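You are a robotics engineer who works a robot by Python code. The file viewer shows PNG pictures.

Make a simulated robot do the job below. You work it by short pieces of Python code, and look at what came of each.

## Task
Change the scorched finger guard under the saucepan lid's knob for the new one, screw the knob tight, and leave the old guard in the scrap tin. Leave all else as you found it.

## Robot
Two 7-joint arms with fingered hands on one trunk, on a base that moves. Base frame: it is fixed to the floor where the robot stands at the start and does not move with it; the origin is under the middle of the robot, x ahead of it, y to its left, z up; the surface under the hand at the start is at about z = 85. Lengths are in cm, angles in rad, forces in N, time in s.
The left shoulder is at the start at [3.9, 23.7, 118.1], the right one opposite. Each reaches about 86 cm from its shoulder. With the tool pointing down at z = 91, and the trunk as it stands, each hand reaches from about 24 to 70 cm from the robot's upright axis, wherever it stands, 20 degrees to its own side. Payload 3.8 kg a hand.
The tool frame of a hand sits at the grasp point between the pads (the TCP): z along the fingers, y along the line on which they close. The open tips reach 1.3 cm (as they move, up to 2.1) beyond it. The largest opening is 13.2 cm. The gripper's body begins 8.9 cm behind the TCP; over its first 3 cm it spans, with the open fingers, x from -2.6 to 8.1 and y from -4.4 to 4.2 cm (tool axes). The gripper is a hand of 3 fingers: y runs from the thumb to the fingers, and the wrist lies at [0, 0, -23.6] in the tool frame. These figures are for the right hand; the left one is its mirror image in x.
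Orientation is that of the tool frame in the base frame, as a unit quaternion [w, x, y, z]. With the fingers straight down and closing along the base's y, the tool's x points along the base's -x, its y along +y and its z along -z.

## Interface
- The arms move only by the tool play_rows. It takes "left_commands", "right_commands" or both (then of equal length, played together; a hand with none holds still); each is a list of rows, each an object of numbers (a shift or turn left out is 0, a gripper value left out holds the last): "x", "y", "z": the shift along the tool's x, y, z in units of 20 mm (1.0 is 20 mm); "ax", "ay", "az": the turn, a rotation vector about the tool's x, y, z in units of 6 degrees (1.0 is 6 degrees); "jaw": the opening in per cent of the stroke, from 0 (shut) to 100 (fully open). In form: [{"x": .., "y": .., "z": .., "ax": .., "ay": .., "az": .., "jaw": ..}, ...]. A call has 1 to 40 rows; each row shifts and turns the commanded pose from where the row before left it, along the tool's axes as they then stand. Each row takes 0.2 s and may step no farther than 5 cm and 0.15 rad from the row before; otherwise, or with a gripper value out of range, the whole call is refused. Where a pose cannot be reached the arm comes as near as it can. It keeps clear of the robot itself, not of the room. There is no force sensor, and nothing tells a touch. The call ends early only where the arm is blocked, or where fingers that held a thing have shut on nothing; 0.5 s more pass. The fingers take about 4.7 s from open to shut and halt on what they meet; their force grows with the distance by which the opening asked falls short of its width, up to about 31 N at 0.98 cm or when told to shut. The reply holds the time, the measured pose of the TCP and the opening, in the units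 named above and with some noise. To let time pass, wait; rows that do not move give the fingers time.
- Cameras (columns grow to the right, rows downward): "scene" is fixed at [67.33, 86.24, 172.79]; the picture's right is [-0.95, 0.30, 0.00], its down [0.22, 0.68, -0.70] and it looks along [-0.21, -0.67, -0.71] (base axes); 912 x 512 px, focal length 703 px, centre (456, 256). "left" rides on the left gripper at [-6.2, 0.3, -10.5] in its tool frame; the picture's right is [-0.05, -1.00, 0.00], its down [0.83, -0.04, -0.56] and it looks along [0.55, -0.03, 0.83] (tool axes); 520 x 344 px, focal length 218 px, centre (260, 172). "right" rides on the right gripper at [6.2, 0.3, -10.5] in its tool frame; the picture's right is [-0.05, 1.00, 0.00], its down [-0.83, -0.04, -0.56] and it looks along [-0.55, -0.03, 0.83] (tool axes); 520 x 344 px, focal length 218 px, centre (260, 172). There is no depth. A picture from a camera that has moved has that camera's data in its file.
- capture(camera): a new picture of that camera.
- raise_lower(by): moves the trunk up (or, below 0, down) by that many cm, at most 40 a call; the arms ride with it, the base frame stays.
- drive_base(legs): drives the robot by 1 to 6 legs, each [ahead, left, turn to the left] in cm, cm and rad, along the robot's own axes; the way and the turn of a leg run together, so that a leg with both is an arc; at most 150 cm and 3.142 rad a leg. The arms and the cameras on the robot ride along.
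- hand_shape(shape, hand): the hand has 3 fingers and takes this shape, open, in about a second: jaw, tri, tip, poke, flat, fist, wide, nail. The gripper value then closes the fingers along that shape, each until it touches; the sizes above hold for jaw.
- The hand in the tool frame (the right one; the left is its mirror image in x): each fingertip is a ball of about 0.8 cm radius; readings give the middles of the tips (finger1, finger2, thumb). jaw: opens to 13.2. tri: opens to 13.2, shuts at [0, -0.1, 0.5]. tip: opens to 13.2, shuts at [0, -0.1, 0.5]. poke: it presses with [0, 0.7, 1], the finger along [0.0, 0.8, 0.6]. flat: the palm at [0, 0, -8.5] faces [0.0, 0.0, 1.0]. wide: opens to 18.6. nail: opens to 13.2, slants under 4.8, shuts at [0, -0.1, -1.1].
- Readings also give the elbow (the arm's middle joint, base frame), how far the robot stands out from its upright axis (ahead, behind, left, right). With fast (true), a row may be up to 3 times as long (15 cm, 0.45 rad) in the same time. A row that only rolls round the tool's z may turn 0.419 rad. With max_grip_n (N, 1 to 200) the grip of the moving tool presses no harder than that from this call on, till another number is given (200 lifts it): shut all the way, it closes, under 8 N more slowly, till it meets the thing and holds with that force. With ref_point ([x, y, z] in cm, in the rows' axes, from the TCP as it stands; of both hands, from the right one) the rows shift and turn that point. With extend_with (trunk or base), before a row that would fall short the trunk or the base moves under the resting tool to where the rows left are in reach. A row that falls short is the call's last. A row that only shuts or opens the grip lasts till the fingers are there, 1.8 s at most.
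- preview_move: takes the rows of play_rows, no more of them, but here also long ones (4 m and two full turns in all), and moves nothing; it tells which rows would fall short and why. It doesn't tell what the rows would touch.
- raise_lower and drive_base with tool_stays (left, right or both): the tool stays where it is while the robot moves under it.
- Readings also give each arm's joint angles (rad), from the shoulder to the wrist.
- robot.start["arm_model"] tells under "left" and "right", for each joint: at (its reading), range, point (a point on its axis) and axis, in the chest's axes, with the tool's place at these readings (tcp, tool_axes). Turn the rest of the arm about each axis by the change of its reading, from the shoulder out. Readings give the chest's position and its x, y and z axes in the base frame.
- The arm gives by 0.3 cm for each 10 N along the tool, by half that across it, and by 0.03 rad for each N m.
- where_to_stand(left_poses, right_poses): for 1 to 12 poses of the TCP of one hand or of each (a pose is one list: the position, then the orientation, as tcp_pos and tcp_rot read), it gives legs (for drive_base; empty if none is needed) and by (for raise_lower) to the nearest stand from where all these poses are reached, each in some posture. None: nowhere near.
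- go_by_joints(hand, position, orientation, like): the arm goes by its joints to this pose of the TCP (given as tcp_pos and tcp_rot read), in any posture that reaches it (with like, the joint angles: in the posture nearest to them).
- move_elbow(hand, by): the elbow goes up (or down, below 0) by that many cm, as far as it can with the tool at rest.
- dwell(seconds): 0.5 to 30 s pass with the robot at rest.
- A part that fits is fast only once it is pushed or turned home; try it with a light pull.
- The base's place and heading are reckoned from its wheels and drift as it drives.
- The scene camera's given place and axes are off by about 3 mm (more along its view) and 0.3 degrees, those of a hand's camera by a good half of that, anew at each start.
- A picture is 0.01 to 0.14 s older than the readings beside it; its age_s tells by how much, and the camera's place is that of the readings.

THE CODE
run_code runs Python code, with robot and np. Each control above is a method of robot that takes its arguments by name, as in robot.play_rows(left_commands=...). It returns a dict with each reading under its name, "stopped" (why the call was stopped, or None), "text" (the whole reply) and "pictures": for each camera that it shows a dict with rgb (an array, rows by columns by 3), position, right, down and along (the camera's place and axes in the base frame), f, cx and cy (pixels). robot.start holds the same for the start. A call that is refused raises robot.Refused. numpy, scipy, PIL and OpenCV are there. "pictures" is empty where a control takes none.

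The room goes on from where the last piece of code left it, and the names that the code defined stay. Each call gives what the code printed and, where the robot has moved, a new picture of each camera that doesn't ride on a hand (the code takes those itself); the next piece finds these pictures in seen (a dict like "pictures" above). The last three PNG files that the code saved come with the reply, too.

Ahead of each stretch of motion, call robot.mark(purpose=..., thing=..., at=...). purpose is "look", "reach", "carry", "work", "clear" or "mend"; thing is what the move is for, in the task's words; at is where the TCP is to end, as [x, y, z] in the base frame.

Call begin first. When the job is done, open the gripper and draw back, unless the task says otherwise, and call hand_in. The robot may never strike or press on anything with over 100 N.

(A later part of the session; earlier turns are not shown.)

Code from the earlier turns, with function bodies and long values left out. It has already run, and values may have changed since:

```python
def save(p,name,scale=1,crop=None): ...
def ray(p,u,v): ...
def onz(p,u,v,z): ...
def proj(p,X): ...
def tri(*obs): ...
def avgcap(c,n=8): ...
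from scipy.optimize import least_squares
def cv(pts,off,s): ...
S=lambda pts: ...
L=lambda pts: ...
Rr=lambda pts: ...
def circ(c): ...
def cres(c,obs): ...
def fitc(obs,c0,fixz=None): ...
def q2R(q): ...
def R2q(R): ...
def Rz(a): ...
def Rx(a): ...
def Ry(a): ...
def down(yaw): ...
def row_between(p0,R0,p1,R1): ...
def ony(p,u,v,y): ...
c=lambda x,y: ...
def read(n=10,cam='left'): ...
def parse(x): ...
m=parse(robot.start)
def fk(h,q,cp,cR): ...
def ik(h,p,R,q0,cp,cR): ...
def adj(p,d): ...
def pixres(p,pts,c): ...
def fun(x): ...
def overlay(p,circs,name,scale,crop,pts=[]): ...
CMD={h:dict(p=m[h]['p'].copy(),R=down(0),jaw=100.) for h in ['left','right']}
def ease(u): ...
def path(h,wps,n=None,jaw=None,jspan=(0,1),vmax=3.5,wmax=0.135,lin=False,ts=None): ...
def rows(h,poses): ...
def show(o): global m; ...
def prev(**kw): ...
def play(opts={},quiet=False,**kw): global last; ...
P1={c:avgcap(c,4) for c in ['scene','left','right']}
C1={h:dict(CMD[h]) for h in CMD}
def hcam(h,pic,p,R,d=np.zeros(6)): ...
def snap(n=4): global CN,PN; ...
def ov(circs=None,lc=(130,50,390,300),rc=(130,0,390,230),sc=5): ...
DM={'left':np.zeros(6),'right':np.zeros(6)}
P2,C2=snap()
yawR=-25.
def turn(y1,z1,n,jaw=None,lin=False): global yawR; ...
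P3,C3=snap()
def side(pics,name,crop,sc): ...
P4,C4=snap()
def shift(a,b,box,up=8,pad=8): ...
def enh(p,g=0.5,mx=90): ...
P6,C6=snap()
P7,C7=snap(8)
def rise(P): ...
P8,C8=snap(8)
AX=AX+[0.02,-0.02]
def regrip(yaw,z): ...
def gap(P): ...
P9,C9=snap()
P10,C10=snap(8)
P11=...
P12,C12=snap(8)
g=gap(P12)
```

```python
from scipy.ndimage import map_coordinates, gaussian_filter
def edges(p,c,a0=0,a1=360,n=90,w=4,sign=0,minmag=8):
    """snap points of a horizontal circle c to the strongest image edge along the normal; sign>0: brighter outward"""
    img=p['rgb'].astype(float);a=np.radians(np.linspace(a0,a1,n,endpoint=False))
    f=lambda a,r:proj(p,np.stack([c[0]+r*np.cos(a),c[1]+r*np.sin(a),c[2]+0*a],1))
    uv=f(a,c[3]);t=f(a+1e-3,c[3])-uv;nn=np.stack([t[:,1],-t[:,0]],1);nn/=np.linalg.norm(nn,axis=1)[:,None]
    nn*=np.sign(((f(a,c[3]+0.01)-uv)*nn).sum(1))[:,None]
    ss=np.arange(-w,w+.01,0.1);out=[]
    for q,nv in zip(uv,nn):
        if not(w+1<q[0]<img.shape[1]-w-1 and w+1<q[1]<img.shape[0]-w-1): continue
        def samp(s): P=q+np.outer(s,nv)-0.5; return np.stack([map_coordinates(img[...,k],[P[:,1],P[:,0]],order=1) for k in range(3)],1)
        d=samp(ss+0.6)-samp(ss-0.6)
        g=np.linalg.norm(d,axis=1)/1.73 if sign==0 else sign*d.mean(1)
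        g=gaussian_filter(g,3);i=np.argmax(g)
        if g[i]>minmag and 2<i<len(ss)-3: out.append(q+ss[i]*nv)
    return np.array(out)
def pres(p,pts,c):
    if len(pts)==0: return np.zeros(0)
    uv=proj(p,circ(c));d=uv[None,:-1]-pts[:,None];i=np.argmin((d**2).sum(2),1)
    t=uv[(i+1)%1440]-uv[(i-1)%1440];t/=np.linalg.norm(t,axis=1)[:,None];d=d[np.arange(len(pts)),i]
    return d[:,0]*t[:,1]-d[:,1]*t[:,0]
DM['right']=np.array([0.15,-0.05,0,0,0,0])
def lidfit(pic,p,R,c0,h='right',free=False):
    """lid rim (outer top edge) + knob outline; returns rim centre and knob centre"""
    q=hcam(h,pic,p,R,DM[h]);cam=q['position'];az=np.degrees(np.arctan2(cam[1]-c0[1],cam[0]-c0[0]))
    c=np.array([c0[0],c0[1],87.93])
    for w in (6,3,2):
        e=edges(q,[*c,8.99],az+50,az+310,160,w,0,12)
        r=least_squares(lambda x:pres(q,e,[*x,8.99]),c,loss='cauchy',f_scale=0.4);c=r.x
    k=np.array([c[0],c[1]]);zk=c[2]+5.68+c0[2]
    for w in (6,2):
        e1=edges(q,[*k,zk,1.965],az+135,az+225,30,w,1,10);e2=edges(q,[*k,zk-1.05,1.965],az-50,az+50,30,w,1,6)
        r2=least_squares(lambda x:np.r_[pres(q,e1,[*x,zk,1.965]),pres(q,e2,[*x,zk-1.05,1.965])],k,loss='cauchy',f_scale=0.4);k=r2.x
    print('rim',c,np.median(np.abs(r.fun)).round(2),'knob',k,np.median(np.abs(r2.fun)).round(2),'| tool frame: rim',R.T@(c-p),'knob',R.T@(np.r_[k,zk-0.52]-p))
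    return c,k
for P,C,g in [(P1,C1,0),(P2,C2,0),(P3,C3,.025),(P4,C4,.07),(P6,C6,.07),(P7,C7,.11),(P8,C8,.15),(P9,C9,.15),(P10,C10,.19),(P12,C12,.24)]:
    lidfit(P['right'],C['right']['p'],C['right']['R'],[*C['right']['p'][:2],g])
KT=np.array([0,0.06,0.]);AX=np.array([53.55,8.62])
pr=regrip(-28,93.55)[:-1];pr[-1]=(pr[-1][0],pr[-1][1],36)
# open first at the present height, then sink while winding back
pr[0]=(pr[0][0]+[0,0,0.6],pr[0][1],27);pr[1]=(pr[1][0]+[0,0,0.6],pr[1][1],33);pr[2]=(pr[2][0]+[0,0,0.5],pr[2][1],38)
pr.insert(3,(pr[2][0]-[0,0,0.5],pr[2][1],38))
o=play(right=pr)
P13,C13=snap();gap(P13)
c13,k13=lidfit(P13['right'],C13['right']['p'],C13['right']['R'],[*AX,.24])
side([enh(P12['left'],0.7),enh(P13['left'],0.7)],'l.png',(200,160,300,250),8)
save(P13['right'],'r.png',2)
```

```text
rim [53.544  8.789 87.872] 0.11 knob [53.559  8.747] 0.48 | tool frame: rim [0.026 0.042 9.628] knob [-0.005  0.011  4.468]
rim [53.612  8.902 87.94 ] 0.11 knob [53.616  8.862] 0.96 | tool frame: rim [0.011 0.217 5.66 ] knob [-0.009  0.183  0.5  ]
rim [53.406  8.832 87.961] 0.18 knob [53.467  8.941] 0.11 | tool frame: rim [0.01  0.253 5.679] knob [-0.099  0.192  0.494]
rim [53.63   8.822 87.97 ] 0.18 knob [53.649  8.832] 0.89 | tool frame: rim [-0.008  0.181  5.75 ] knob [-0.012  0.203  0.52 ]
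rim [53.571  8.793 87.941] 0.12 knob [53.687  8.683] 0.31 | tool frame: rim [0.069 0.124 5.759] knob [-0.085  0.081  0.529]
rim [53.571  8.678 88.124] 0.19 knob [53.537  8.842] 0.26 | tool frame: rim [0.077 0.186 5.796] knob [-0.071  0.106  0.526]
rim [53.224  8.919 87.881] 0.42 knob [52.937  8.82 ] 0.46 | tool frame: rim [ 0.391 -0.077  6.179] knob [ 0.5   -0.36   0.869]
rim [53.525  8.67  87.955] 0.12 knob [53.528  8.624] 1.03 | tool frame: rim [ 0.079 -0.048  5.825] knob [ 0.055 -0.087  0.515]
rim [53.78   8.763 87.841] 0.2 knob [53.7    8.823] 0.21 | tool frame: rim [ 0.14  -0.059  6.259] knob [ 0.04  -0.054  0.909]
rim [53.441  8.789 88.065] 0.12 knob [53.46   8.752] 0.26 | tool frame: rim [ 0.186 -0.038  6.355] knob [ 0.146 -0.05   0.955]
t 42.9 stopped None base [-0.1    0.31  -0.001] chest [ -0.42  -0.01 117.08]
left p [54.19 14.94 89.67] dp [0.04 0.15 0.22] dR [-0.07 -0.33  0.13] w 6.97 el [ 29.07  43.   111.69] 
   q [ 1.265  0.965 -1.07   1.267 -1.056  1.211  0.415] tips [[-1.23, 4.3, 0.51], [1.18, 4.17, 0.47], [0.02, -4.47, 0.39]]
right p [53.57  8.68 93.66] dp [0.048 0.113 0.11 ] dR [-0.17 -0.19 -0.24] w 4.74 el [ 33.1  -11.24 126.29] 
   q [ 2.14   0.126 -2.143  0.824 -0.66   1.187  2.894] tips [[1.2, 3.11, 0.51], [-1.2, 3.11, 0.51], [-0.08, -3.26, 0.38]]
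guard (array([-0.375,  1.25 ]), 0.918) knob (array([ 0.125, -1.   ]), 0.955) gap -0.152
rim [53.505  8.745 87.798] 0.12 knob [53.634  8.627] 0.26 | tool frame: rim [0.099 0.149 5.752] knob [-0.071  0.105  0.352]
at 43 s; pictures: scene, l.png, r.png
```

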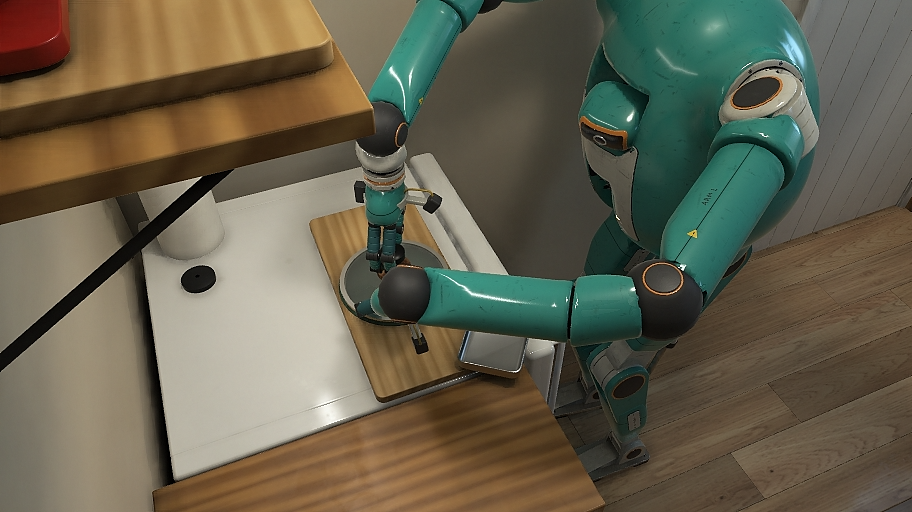

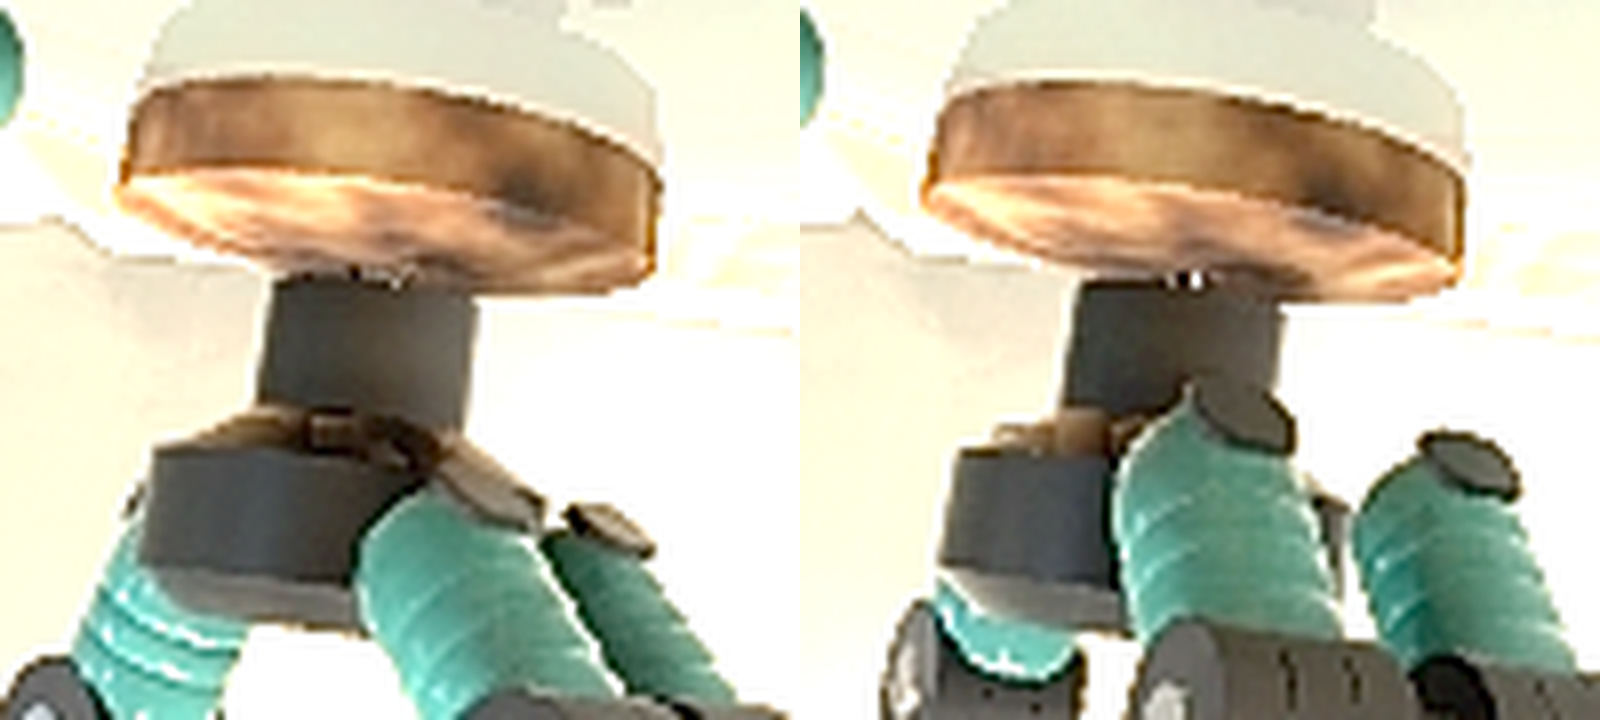

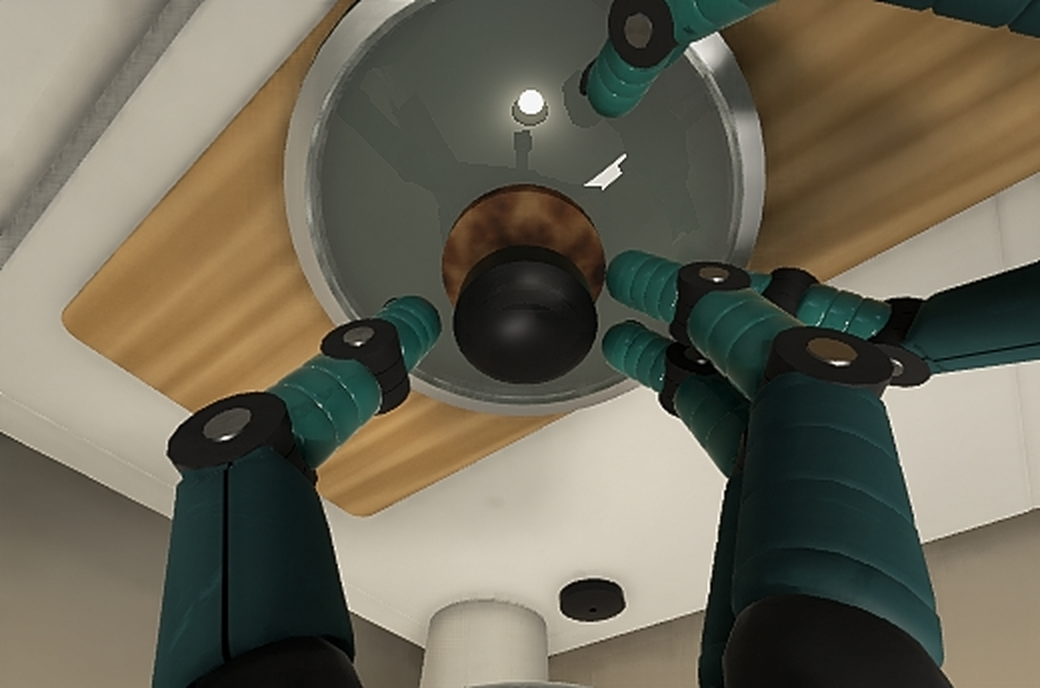

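```python
p,R=CMD['right']['p']-[0,0,0.08],CMD['right']['R']
o=play(right=[(p,R,33),(p,R,0)])
P14,C14=snap()
c14,k14=lidfit(P14['right'],p,R,[*AX,.24])
def knob_u(P):
    img=P['right']['rgb'].astype(float)
    return shift(P2['right'],P['right'],(232,160,296,194),pad=10)
print(knob_u(P13),knob_u(P14))
def tipc(h):
    t=m[h]['tips'];r=least_squares(lambda x:np.hypot(t[:,0]-x[0],t[:,1]-x[1])-x[2],[0,0,2.5]);return r.x
print('tip centre',tipc('right'))
yc=0.1+knob_u(P14)[0][0]*0.0566;print(yc)
KT=np.array([0.02,yc,0]);AX=(p+R@KT)[:2]
pr=turn(300,93.56,19);CMD['right']['p'],z0=np.r_[CMD['right']['p'][:2],93.56],CMD['right']['p'][2]
pr+=turn(312,93.85,2);CMD['right']['p'][2]=z0
o=play(right=pr)
P15,C15=snap(8);gap(P15);print(knob_u(P15))
side([enh(P12['left'],0.7),enh(P15['left'],0.7)],'l.png',(200,160,300,250),8)
side([P2['right'],P14['right'],P15['right']],'r.png',(200,80,340,220),4)
```

```text
t 44.8 stopped None base [-0.1    0.31  -0.001] chest [ -0.4   -0.01 117.08]
left p [54.21 14.94 89.67] dp [0.06 0.15 0.22] dR [-0.07 -0.33  0.13] w 6.86 el [ 29.07  43.   111.69] 
   q [ 1.265  0.965 -1.07   1.267 -1.054  1.213  0.417] tips [[-1.23, 4.3, 0.51], [1.18, 4.17, 0.47], [0.1, -4.41, 0.46]]
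right p [53.59  8.59 93.4 ] dp [ 0.068  0.023 -0.07 ] dR [-0.19 -0.31 -0.02] w 3.25 el [ 33.02 -11.13 126.05] 
   q [ 2.136  0.126 -2.143  0.824 -0.661  1.185  2.89 ] tips [[1.21, 2.39, 0.49], [-1.29, 2.15, 0.46], [-0.07, -2.49, 0.41]]
rim [53.493  8.761 87.902] 0.11 knob [53.62   8.638] 0.15 | tool frame: rim [0.116 0.158 5.568] knob [-0.054  0.109  0.168]
(array([-1.375,  1.25 ]), 0.971) (array([-1.25,  3.  ]), 0.977)
tip centre [0.173 0.054 2.556]
0.029250000000000012
t 49.4 stopped None base [-0.1    0.31  -0.001] chest [ -0.37  -0.03 117.07]
left p [54.19 14.86 89.8 ] dp [0.04 0.07 0.35] dR [-0.15 -0.62  0.07] w 7.0 el [ 29.04  42.83 111.59] 
   q [ 1.264  0.969 -1.07   1.272 -1.058  1.208  0.415] tips [[-1.18, 4.41, 0.51], [1.18, 4.17, 0.47], [0.1, -4.41, 0.46]]
right p [53.62  8.56 93.63] dp [ 0.11  -0.008 -0.22 ] dR [0.   0.   0.35] w 3.24 el [ 34.86 -14.65 121.35] 
   q [ 1.918  0.202 -1.59   0.833 -1.269  1.407 -2.896] tips [[1.21, 2.39, 0.49], [-1.29, 2.15, 0.46], [-0.02, -2.39, 0.36]]
guard (array([-0.5,  3. ]), 0.922) knob (array([0.125, 0.875]), 0.956) gap -0.142
(array([-1.   ,  3.125]), 0.952)
at 49 s; pictures: scene, l.png, r.png
```

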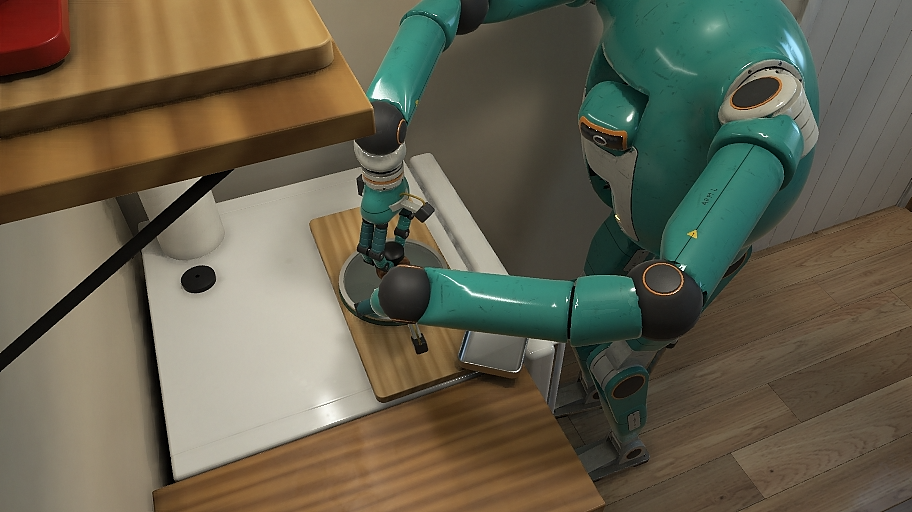

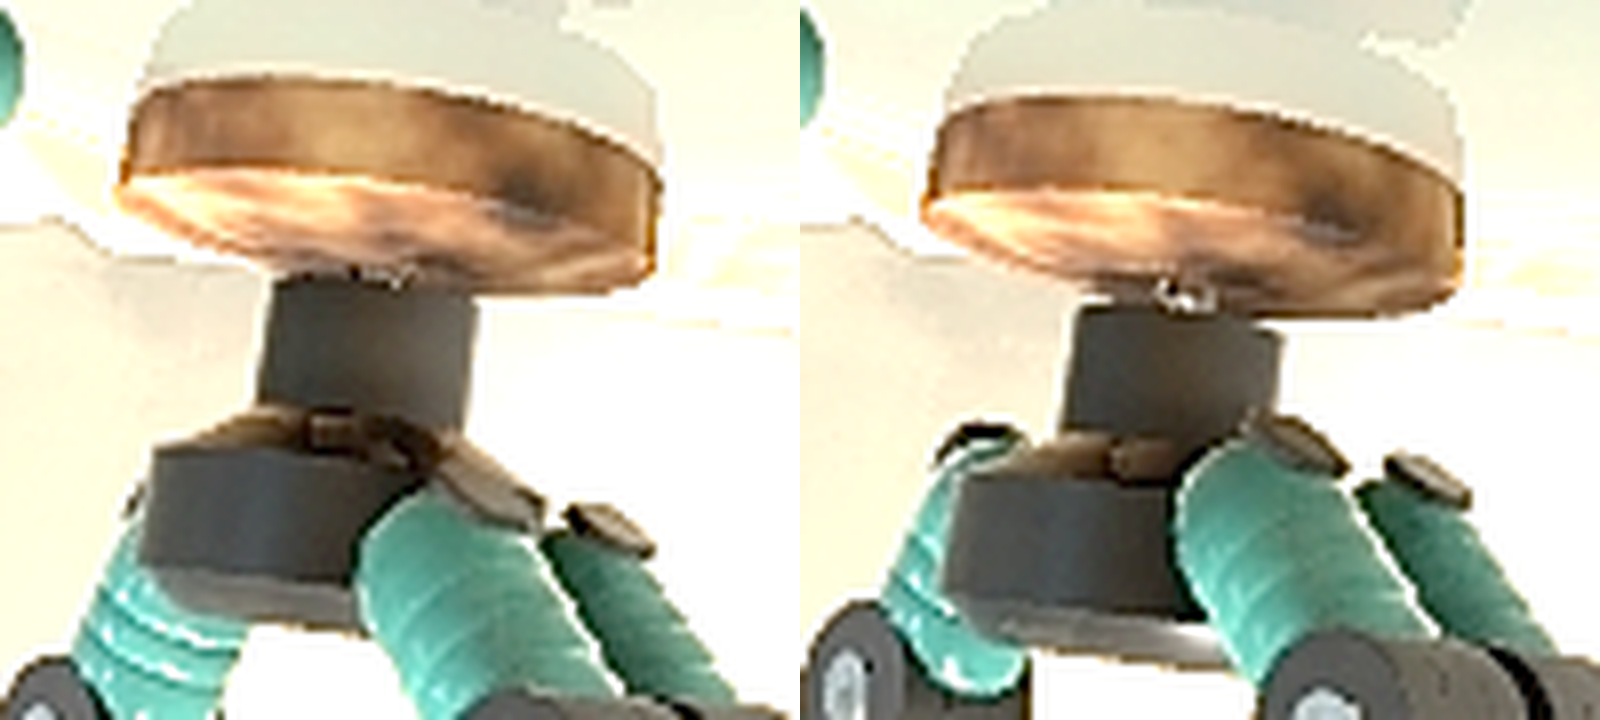

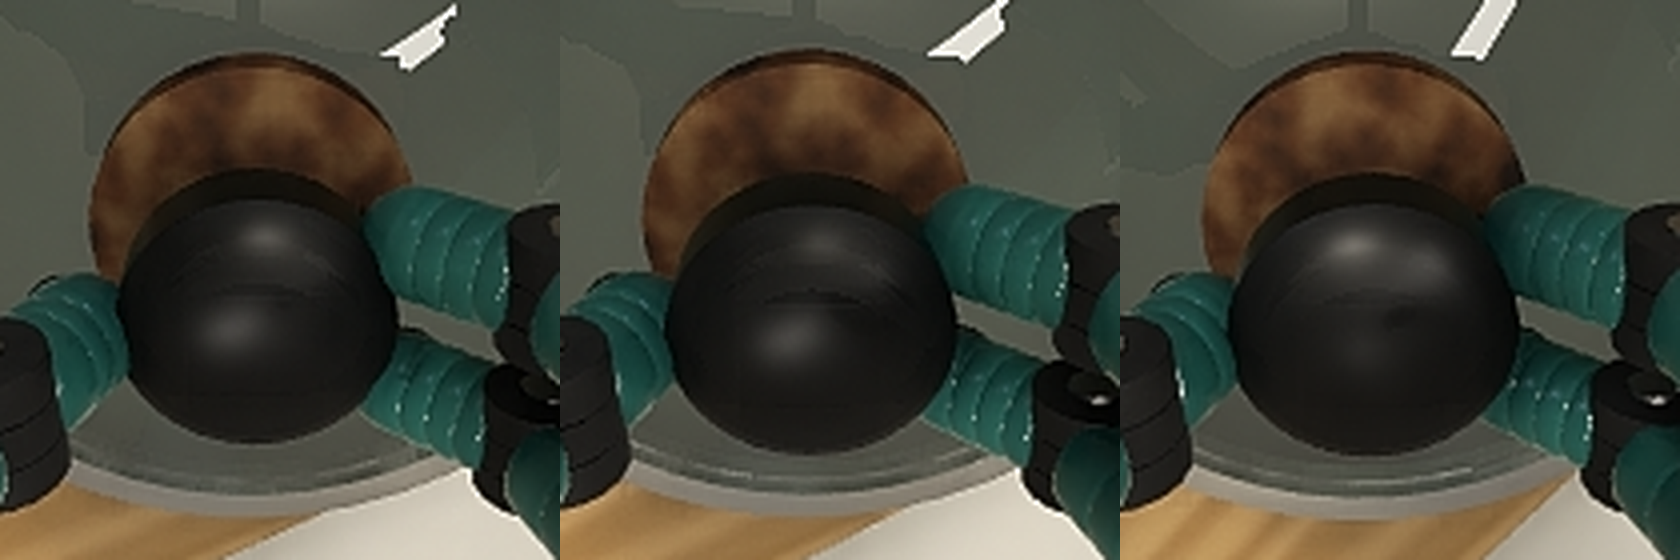

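```python
def gap(P):
    a=shift(P12['left'],P['left'],(214,165,286,188),pad=12);b=shift(P12['left'],P['left'],(220,205,240,222),pad=12);g=(b[0][1]-a[0][1])*0.08+0.235;print('guard',a,'knob',b,'gap',round(g,3));return g
gap(P15)
TOT=1356
def stroke(z):
    global KT,AX,TOT
    o=play(right=regrip(-28,z))
    P,C=snap();p,R=CMD['right']['p'],CMD['right']['R']
    ku=knob_u(P);yc=0.1+ku[0][0]*0.0566;print('yc',yc,ku)
    assert abs(yc)<0.3
    KT=np.array([0.02,yc,0]);AX=(p+R@KT)[:2]
    pr=turn(300,z+0.09,19);z0=CMD['right']['p'][2];CMD['right']['p']=np.r_[CMD['right']['p'][:2],z+0.09]
    pr+=turn(312,z+0.38,2);CMD['right']['p'][2]=z0
    o=play(right=pr);TOT+=340
    P,C=snap(8);g=gap(P);print('turns',TOT/360,'thread gap',TOT/360*0.08,knob_u(P))
    return P,C,g
P16,C16,g=stroke(93.57)
side([enh(P15['left'],0.7),enh(P16['left'],0.7)],'l.png',(200,160,300,250),8)
```

```text
guard (array([0.625, 2.375]), 0.97) knob (array([ 1.625, -2.   ]), 0.815) gap -0.115
t 56.2 stopped None base [-0.1    0.31  -0.001] chest [ -0.54  -0.04 117.06]
left p [54.17 14.89 89.82] dp [0.02 0.1  0.37] dR [-0.23 -0.39 -0.01] w 6.93 el [ 29.55  43.13 111.39] 
   q [ 1.264  0.963 -1.072  1.264 -1.056  1.213  0.412] tips [[-1.19, 4.17, 0.59], [1.18, 4.17, 0.47], [0.01, -4.43, 0.42]]
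right p [53.49  8.7  93.53] dp [-0.032  0.133 -0.04 ] dR [-0.25 -0.06 -0.02] w 3.29 el [ 33.   -11.08 125.94] 
   q [ 2.133  0.124 -2.14   0.824 -0.665  1.187  2.89 ] tips [[1.23, 2.16, 0.52], [-1.29, 2.15, 0.46], [-0.01, -2.64, 0.25]]
yc -0.076875 (array([-3.125,  5.875]), 0.967)
t 60.7 stopped None base [-0.1    0.31  -0.001] chest [ -0.27  -0.01 117.11]
left p [54.17 14.87 89.8 ] dp [0.02 0.08 0.35] dR [-0.15 -0.46  0.01] w 6.98 el [ 28.93  43.11 111.37] 
   q [ 1.265  0.969 -1.07   1.272 -1.056  1.21   0.417] tips [[-1.17, 4.4, 0.52], [1.18, 4.17, 0.47], [0.05, -4.45, 0.37]]
right p [53.66  8.54 93.6 ] dp [ 0.121 -0.005 -0.35 ] dR [-0.1   0.05 -0.26] w 3.27 el [ 34.93 -14.47 121.19] 
   q [ 1.901  0.201 -1.548  0.831 -1.312  1.428 -2.88 ] tips [[1.23, 2.16, 0.52], [-1.17, 2.07, 0.52], [-0.01, -2.64, 0.25]]
guard (array([0.375, 1.875]), 0.969) knob (array([0.625, 4.   ]), 0.802) gap 0.405
turns 4.711111111111111 thread gap 0.3768888888888889 (array([-3.25,  5.75]), 0.932)
at 61 s; pictures: scene, l.png
```

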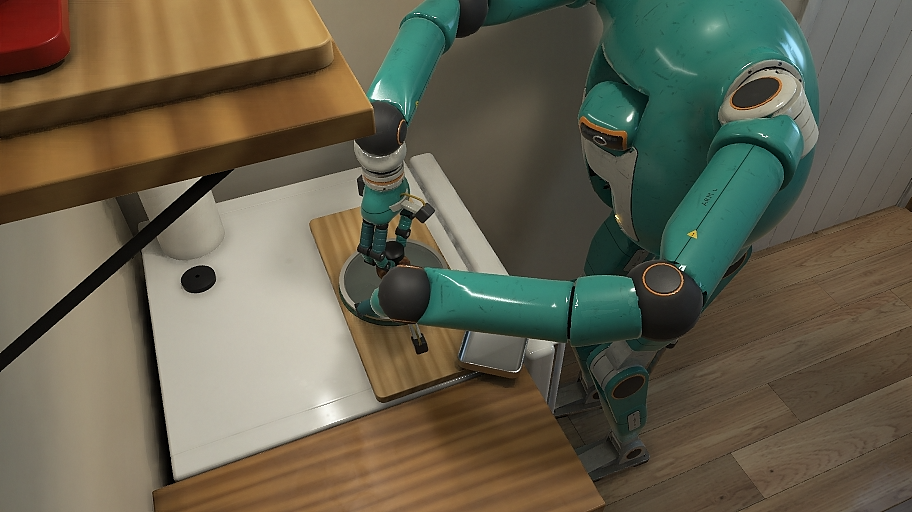

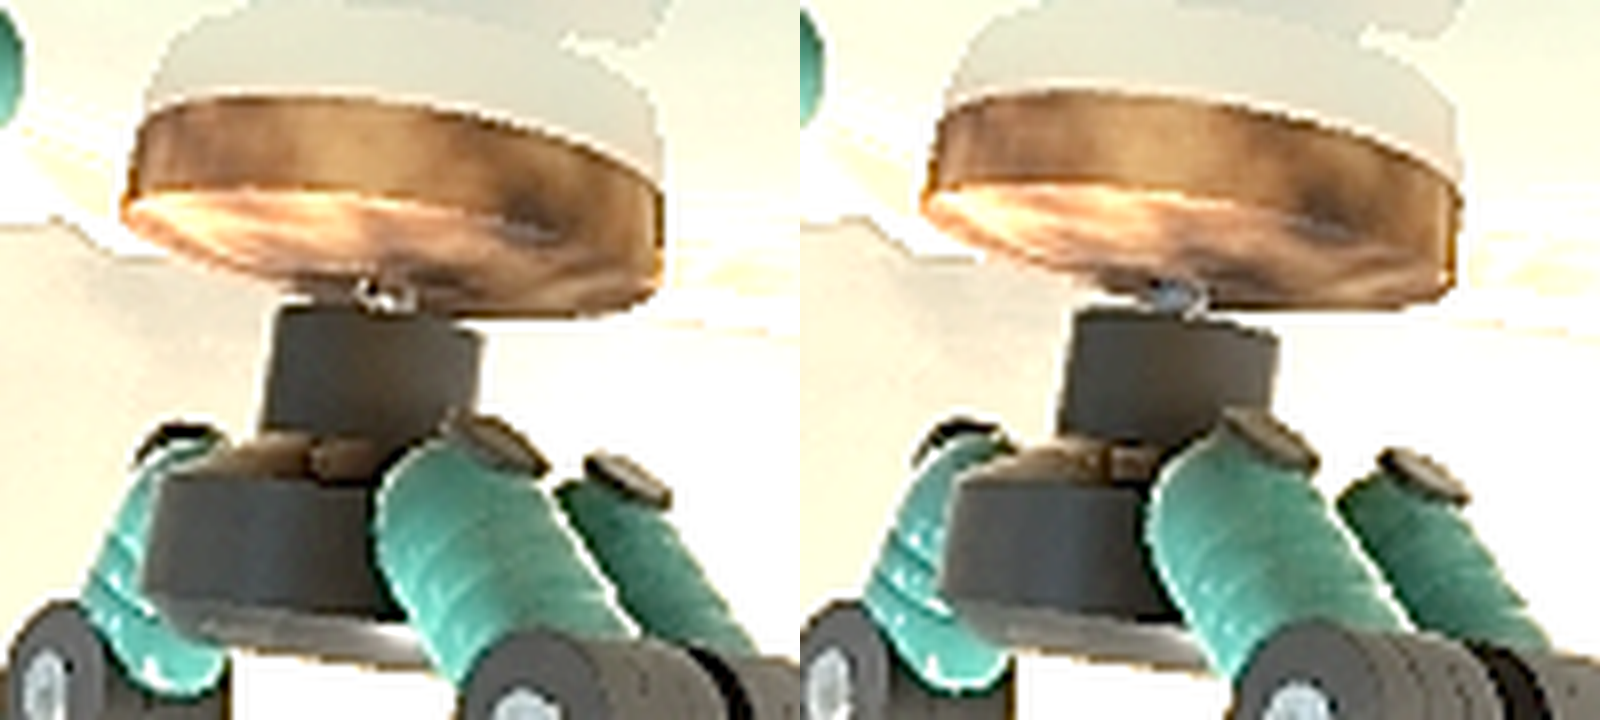

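```python
def gap(P):
    a=shift(P16['left'],P['left'],(214,167,286,190),pad=12);b=shift(P16['left'],P['left'],(224,229,244,243),pad=12);g=(b[0][1]-a[0][1])*0.082+0.38;print('guard',a,'knob',b,'gap',round(g,3));return g
for P in (P8,P12,P15): gap(P)
z=93.65;PS=[P16]
for i in range(2):
    P,C,g=stroke(z);PS.append(P);z+=0.076
    dz=m['right']['p'][2]-CMD['right']['p'][2]
    if dz>-0.13 or abs(g-TOT/360*0.08)>0.12: break
side([enh(P['left'],0.7) for P in PS],'l.png',(200,160,300,250),6)
side([P['right'] for P in PS],'r.png',(200,80,340,220),4)
```

```text
guard (array([ 0.25 , -0.375]), 0.963) knob (array([ 0.875, -3.75 ]), 0.939) gap 0.103
guard (array([-0.375, -1.875]), 0.968) knob (array([ 1.   , -4.125]), 0.84) gap 0.196
guard (array([0.125, 0.5  ]), 0.977) knob (array([ 2.   , -0.125]), 0.964) gap 0.329
t 67.6 stopped None base [-0.1    0.31  -0.001] chest [ -0.61  -0.   117.2 ]
left p [54.18 14.87 89.78] dp [0.03 0.08 0.33] dR [-0.25 -0.66  0.18] w 6.98 el [ 29.02  42.9  111.36] 
   q [ 1.258  0.96  -1.072  1.262 -1.058  1.208  0.41 ] tips [[-1.17, 4.4, 0.52], [1.18, 4.17, 0.47], [0.01, -4.37, 0.49]]
right p [53.71  8.42 93.58] dp [ 0.188 -0.147 -0.07 ] dR [ 0.22 -0.06 -0.02] w 3.26 el [ 33.02 -11.3  126.23] 
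   q [ 2.128  0.124 -2.147  0.815 -0.653  1.185  2.882] tips [[1.19, 1.95, 0.45], [-1.21, 1.94, 0.56], [-0.01, -2.64, 0.25]]
yc -0.16884999999999997 (array([-4.75 ,  5.375]), 0.962)
t 72.3 stopped None base [-0.1    0.31  -0.001] chest [ -0.43   0.01 117.2 ]
left p [54.18 14.76 89.65] dp [ 0.03 -0.03  0.2 ] dR [-0.22 -0.64  0.25] w 6.94 el [ 29.18  42.78 111.19] 
   q [ 1.262  0.965 -1.072  1.269 -1.058  1.206  0.414] tips [[-1.22, 4.2, 0.45], [1.18, 4.17, 0.47], [0.02, -4.39, 0.4]]
right p [53.46  8.49 93.76] dp [-0.104 -0.035 -0.27 ] dR [ 0.01 -0.26  0.2 ] w 3.17 el [ 34.97 -14.92 121.1 ] 
   q [ 1.906  0.208 -1.56   0.841 -1.299  1.417 -2.885] tips [[1.19, 1.95, 0.45], [-1.21, 1.94, 0.56], [-0.01, -2.71, 0.34]]
guard (array([-0.25 ,  0.375]), 0.976) knob (array([-1.25,  4.75]), 0.929) gap 0.739
turns 5.655555555555556 thread gap 0.4524444444444445 (array([-5.25 ,  4.875]), 0.909)
at 72 s; pictures: scene, l.png, r.png
```

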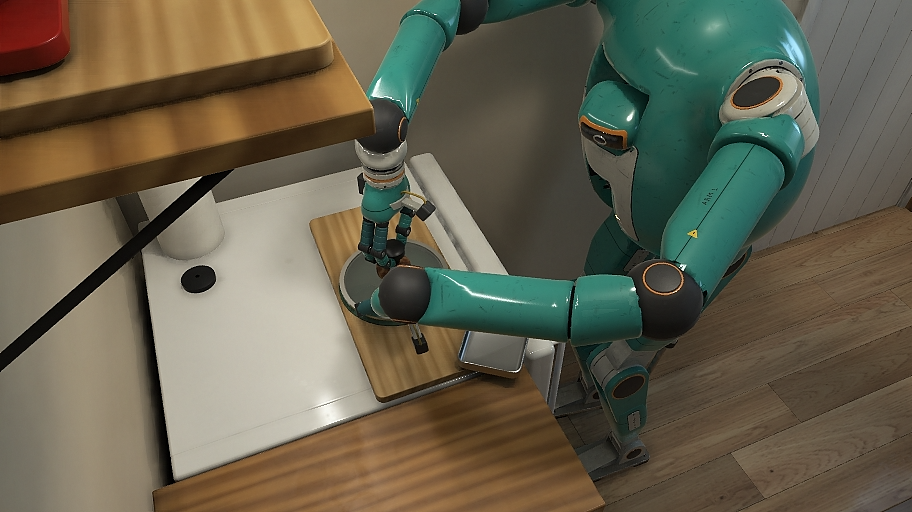

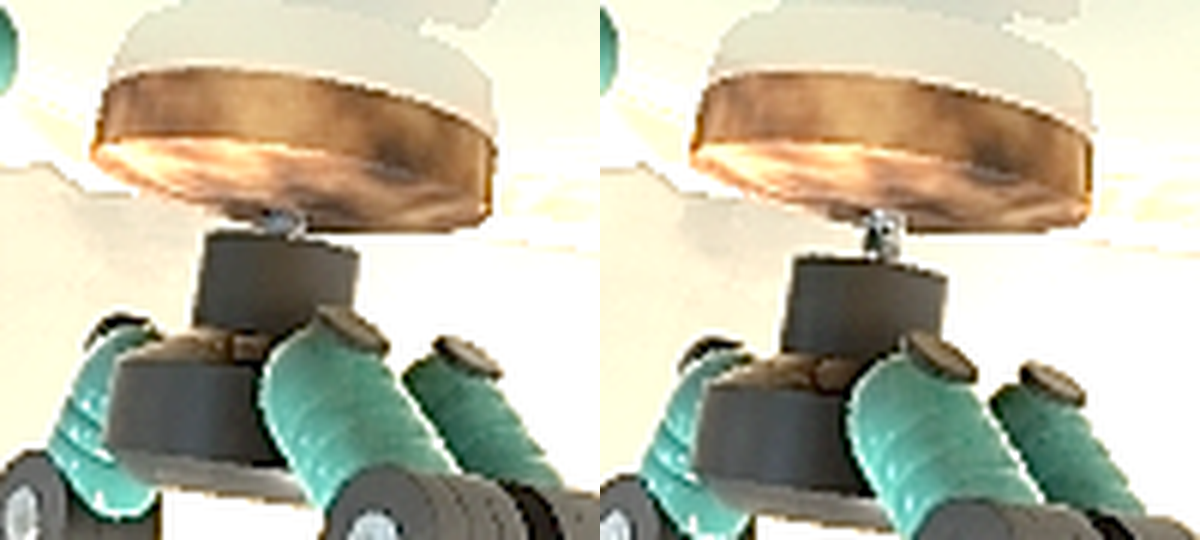

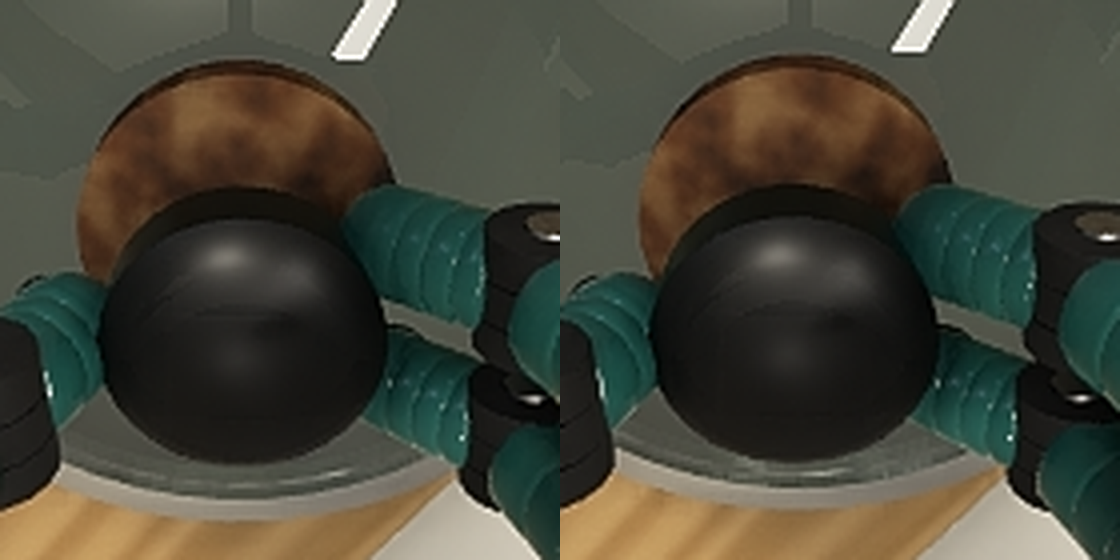

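```python
P17,C17=snap(12);m17=m
side([enh(P17['left'],0.8,150)],'l.png',(222,175,278,215),22)
def sim(h,poses,q,cp,cR,every=4):
    els=[]
    for i,(p,R,_) in enumerate(poses):
        q,e,el=ik(h,np.array(p),R,q,cp,cR);els.append(el)
        if e>0.05: print('  err',i,e)
    els=np.array(els);print(h,'end q',q,'elbow',el,'min',els.min(0),'max',els.max(0));return q
PK=np.array([60.5,-6.95,99.0])
p0=CMD['right']['p']
pr=path('right',[(p0+[0,0,2.5],down(310)),([57.5,1.2,98.7],down(301)),(PK,down(292))],n=14,ts=[0.22,0.6,1])
qr=sim('right',pr,m['right']['q'],m['cp'],m['cR'])
prev(right=pr)
def chest(bx,by,psi): return np.array([bx,by,0])+Rz(psi)@m['cp'],Rz(psi)@m['cR']
for u in np.linspace(0.1,1,10):
    psi=-33*u;piv=np.linalg.solve(np.eye(2)-Rz(-33)[:2,:2],[12.5,2]);b=piv-Rz(psi)[:2,:2]@piv
    cp,cR=chest(b[0],b[1],psi);qr,e,el=ik('right',PK,down(292),qr,cp,cR)
    print(round(psi),b,e,el,qr)
print(ik('right',np.array([53.5,8.6,94]),down(300),qr,cp,cR))
lidfit(P17['right'],C17['right']['p'],C17['right']['R'],[*AX,.74])
```

```text
right end q [ 1.899  0.506 -1.567  0.838 -1.263  1.498 -2.826] elbow [ 35.921 -23.942 123.902] min [ 34.857 -23.942 121.566] max [ 35.924 -14.639 123.904]
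every row is in reach
right fingertips at the last pose, as now bent (base frame): [[62.0, -5.1, 98.4], [62.9, -7.3, 98.4], [58.1, -7.9, 98.6]]
-3 [1.173 0.521] 0.0 [ 35.738 -23.677 123.877] [ 1.912  0.453 -1.561  0.829 -1.262  1.499 -2.837]
-7 [2.374 0.973] 0.0 [ 35.573 -23.431 123.864] [ 1.926  0.401 -1.555  0.822 -1.262  1.499 -2.847]
-10 [3.599 1.356] 0.0 [ 35.426 -23.206 123.862] [ 1.94   0.351 -1.548  0.818 -1.261  1.499 -2.856]
-13 [4.844 1.667] 0.0 [ 35.297 -23.004 123.873] [ 1.955  0.301 -1.54   0.815 -1.26   1.499 -2.864]
-16 [6.105 1.906] 0.0 [ 35.185 -22.826 123.896] [ 1.97   0.253 -1.533  0.814 -1.259  1.498 -2.871]
-20 [7.378 2.072] 0.0 [ 35.091 -22.673 123.932] [ 1.985  0.206 -1.524  0.816 -1.258  1.497 -2.877]
-23 [8.658 2.165] 0.0 [ 35.015 -22.544 123.981] [ 2.002  0.16  -1.516  0.82  -1.257  1.495 -2.882]
-26 [9.941 2.184] 0.0 [ 34.955 -22.441 124.042] [ 2.018  0.115 -1.506  0.825 -1.255  1.493 -2.886]
-30 [11.223  2.129] 0.0 [ 34.912 -22.362 124.116] [ 2.036  0.071 -1.496  0.833 -1.253  1.49  -2.889]
-33 [12.5  2. ] 0.0 [ 34.884 -22.308 124.203] [ 2.054  0.029 -1.485  0.843 -1.252  1.487 -2.892]
(array([ 2.101, -0.224, -1.475,  0.944, -1.278,  1.384, -2.686]), np.float64(0.0), array([ 34.755, -14.23 , 122.318]))
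rim [53.59   8.421 87.951] 0.15 knob [53.492  8.262] 0.59 | tool frame: rim [-0.095 -0.05   6.079] knob [-0.148 -0.23   0.179]
at 72 s; pictures: scene, l.png
```

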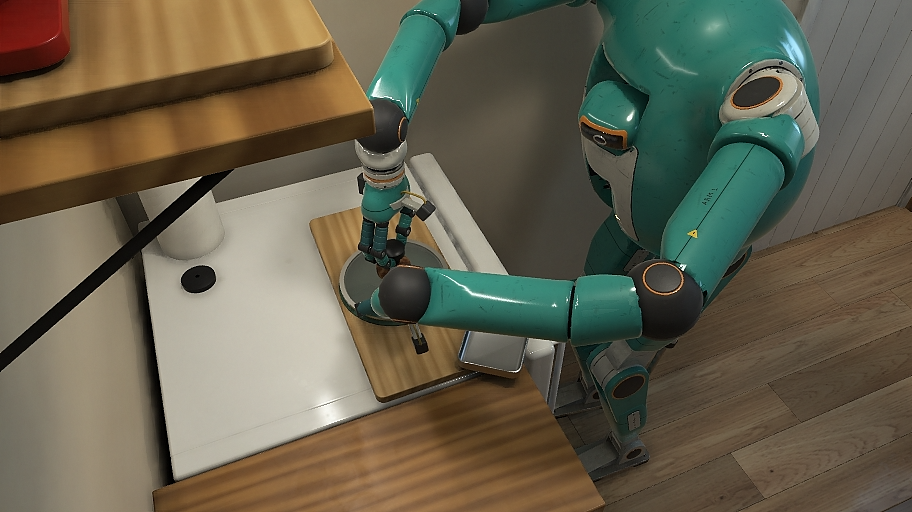

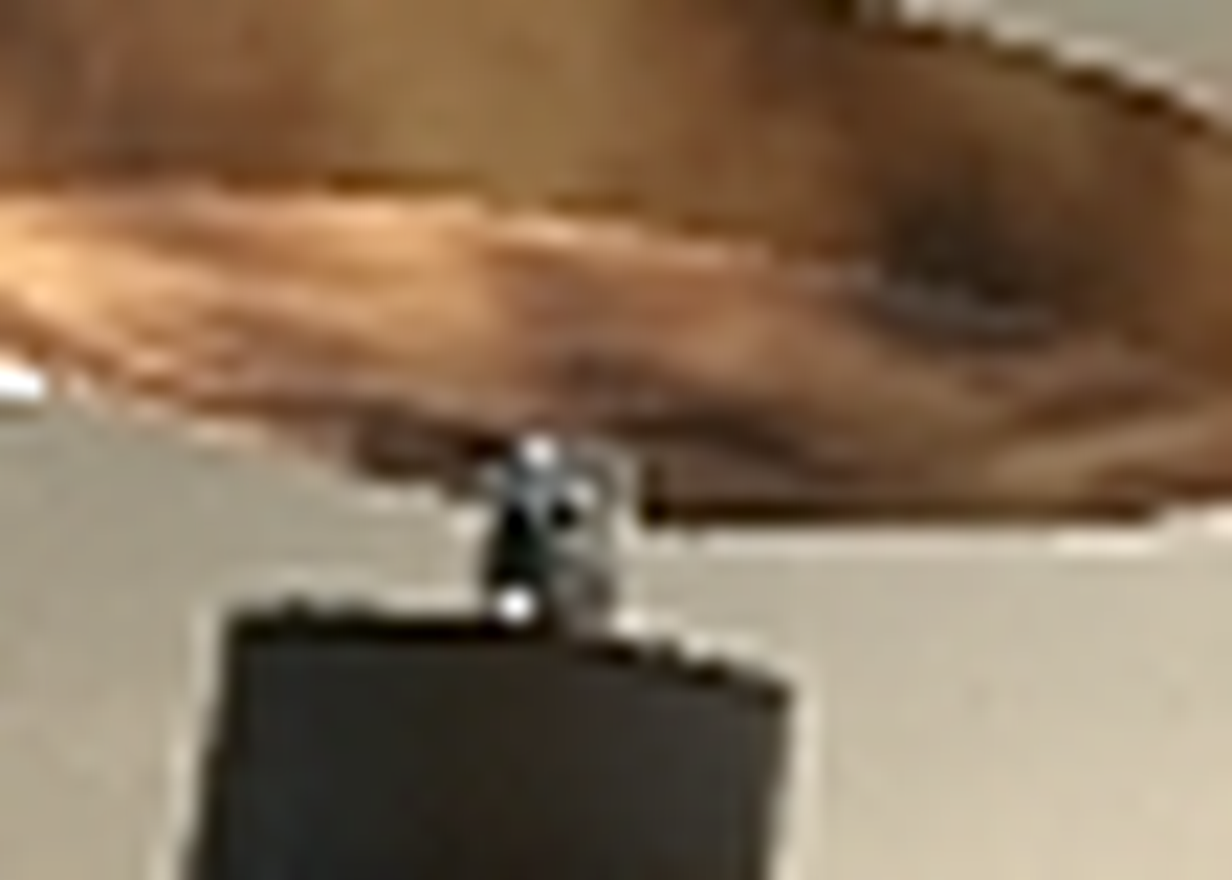

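```python
p0=CMD['right']['p']
pr=path('right',[(p0+[0,0,2.5],down(310)),([57.5,1.2,98.7],down(301)),(PK,down(290))],n=13,ts=[0.22,0.6,1])
pr+=[pr[-1]]*4
pl0=CMD['left']['p']
pl=[(pl0,CMD['left']['R'],None)]*3+path('left',[(pl0+[0,0.2,2.0],CMD['left']['R']),([53.8,12.5,94.2],Ry(3)@Rx(-22)@down(90)),([53.55,8.45,94.0],down(90))],n=14,ts=[0.17,0.55,1])
prev(left=pl,right=pr)
robot.mark(purpose='reach',thing='scorched finger guard',at=[53.55,8.45,90.7])
o=play(left=pl,right=pr);print(o['stands out'])
P18,C18=snap(8)
save(P18['left'],'l.png',3);save(P18['right'],'r.png',3)
```

```text
every row is in reach
left fingertips at the last pose, as now bent (base frame): [[49.3, 9.7, 93.5], [49.3, 7.3, 93.5], [57.9, 8.5, 93.6]]
right fingertips at the last pose, as now bent (base frame): [[62.0, -5.1, 98.4], [62.8, -7.4, 98.4], [58.0, -7.9, 98.6]]
t 76.1 stopped None base [-0.1    0.31  -0.001] chest [ -0.38   0.01 117.18]
left p [53.54  8.49 94.09] dp [-0.01  0.04  0.09] dR [ 0.   -0.32  0.08] w 6.95 el [ 35.27  31.94 120.3 ] 
   q [ 1.728  0.719 -1.41   1.377 -1.475  1.457  1.014] tips [[-1.17, 4.42, 0.53], [1.18, 4.17, 0.47], [0.02, -4.39, 0.4]]
right p [60.49 -6.9  98.92] dp [-0.01  0.05 -0.08] dR [ 0.09 -0.07  0.2 ] w 3.17 el [ 36.14 -24.02 123.7 ] 
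   q [ 1.894  0.508 -1.55   0.843 -1.278  1.503 -2.793] tips [[1.19, 1.95, 0.45], [-1.21, 1.94, 0.56], [-0.01, -2.71, 0.34]]
[66.8, 28.0, 39.1, 31.7]
at 76 s; pictures: scene, l.png, r.png
```

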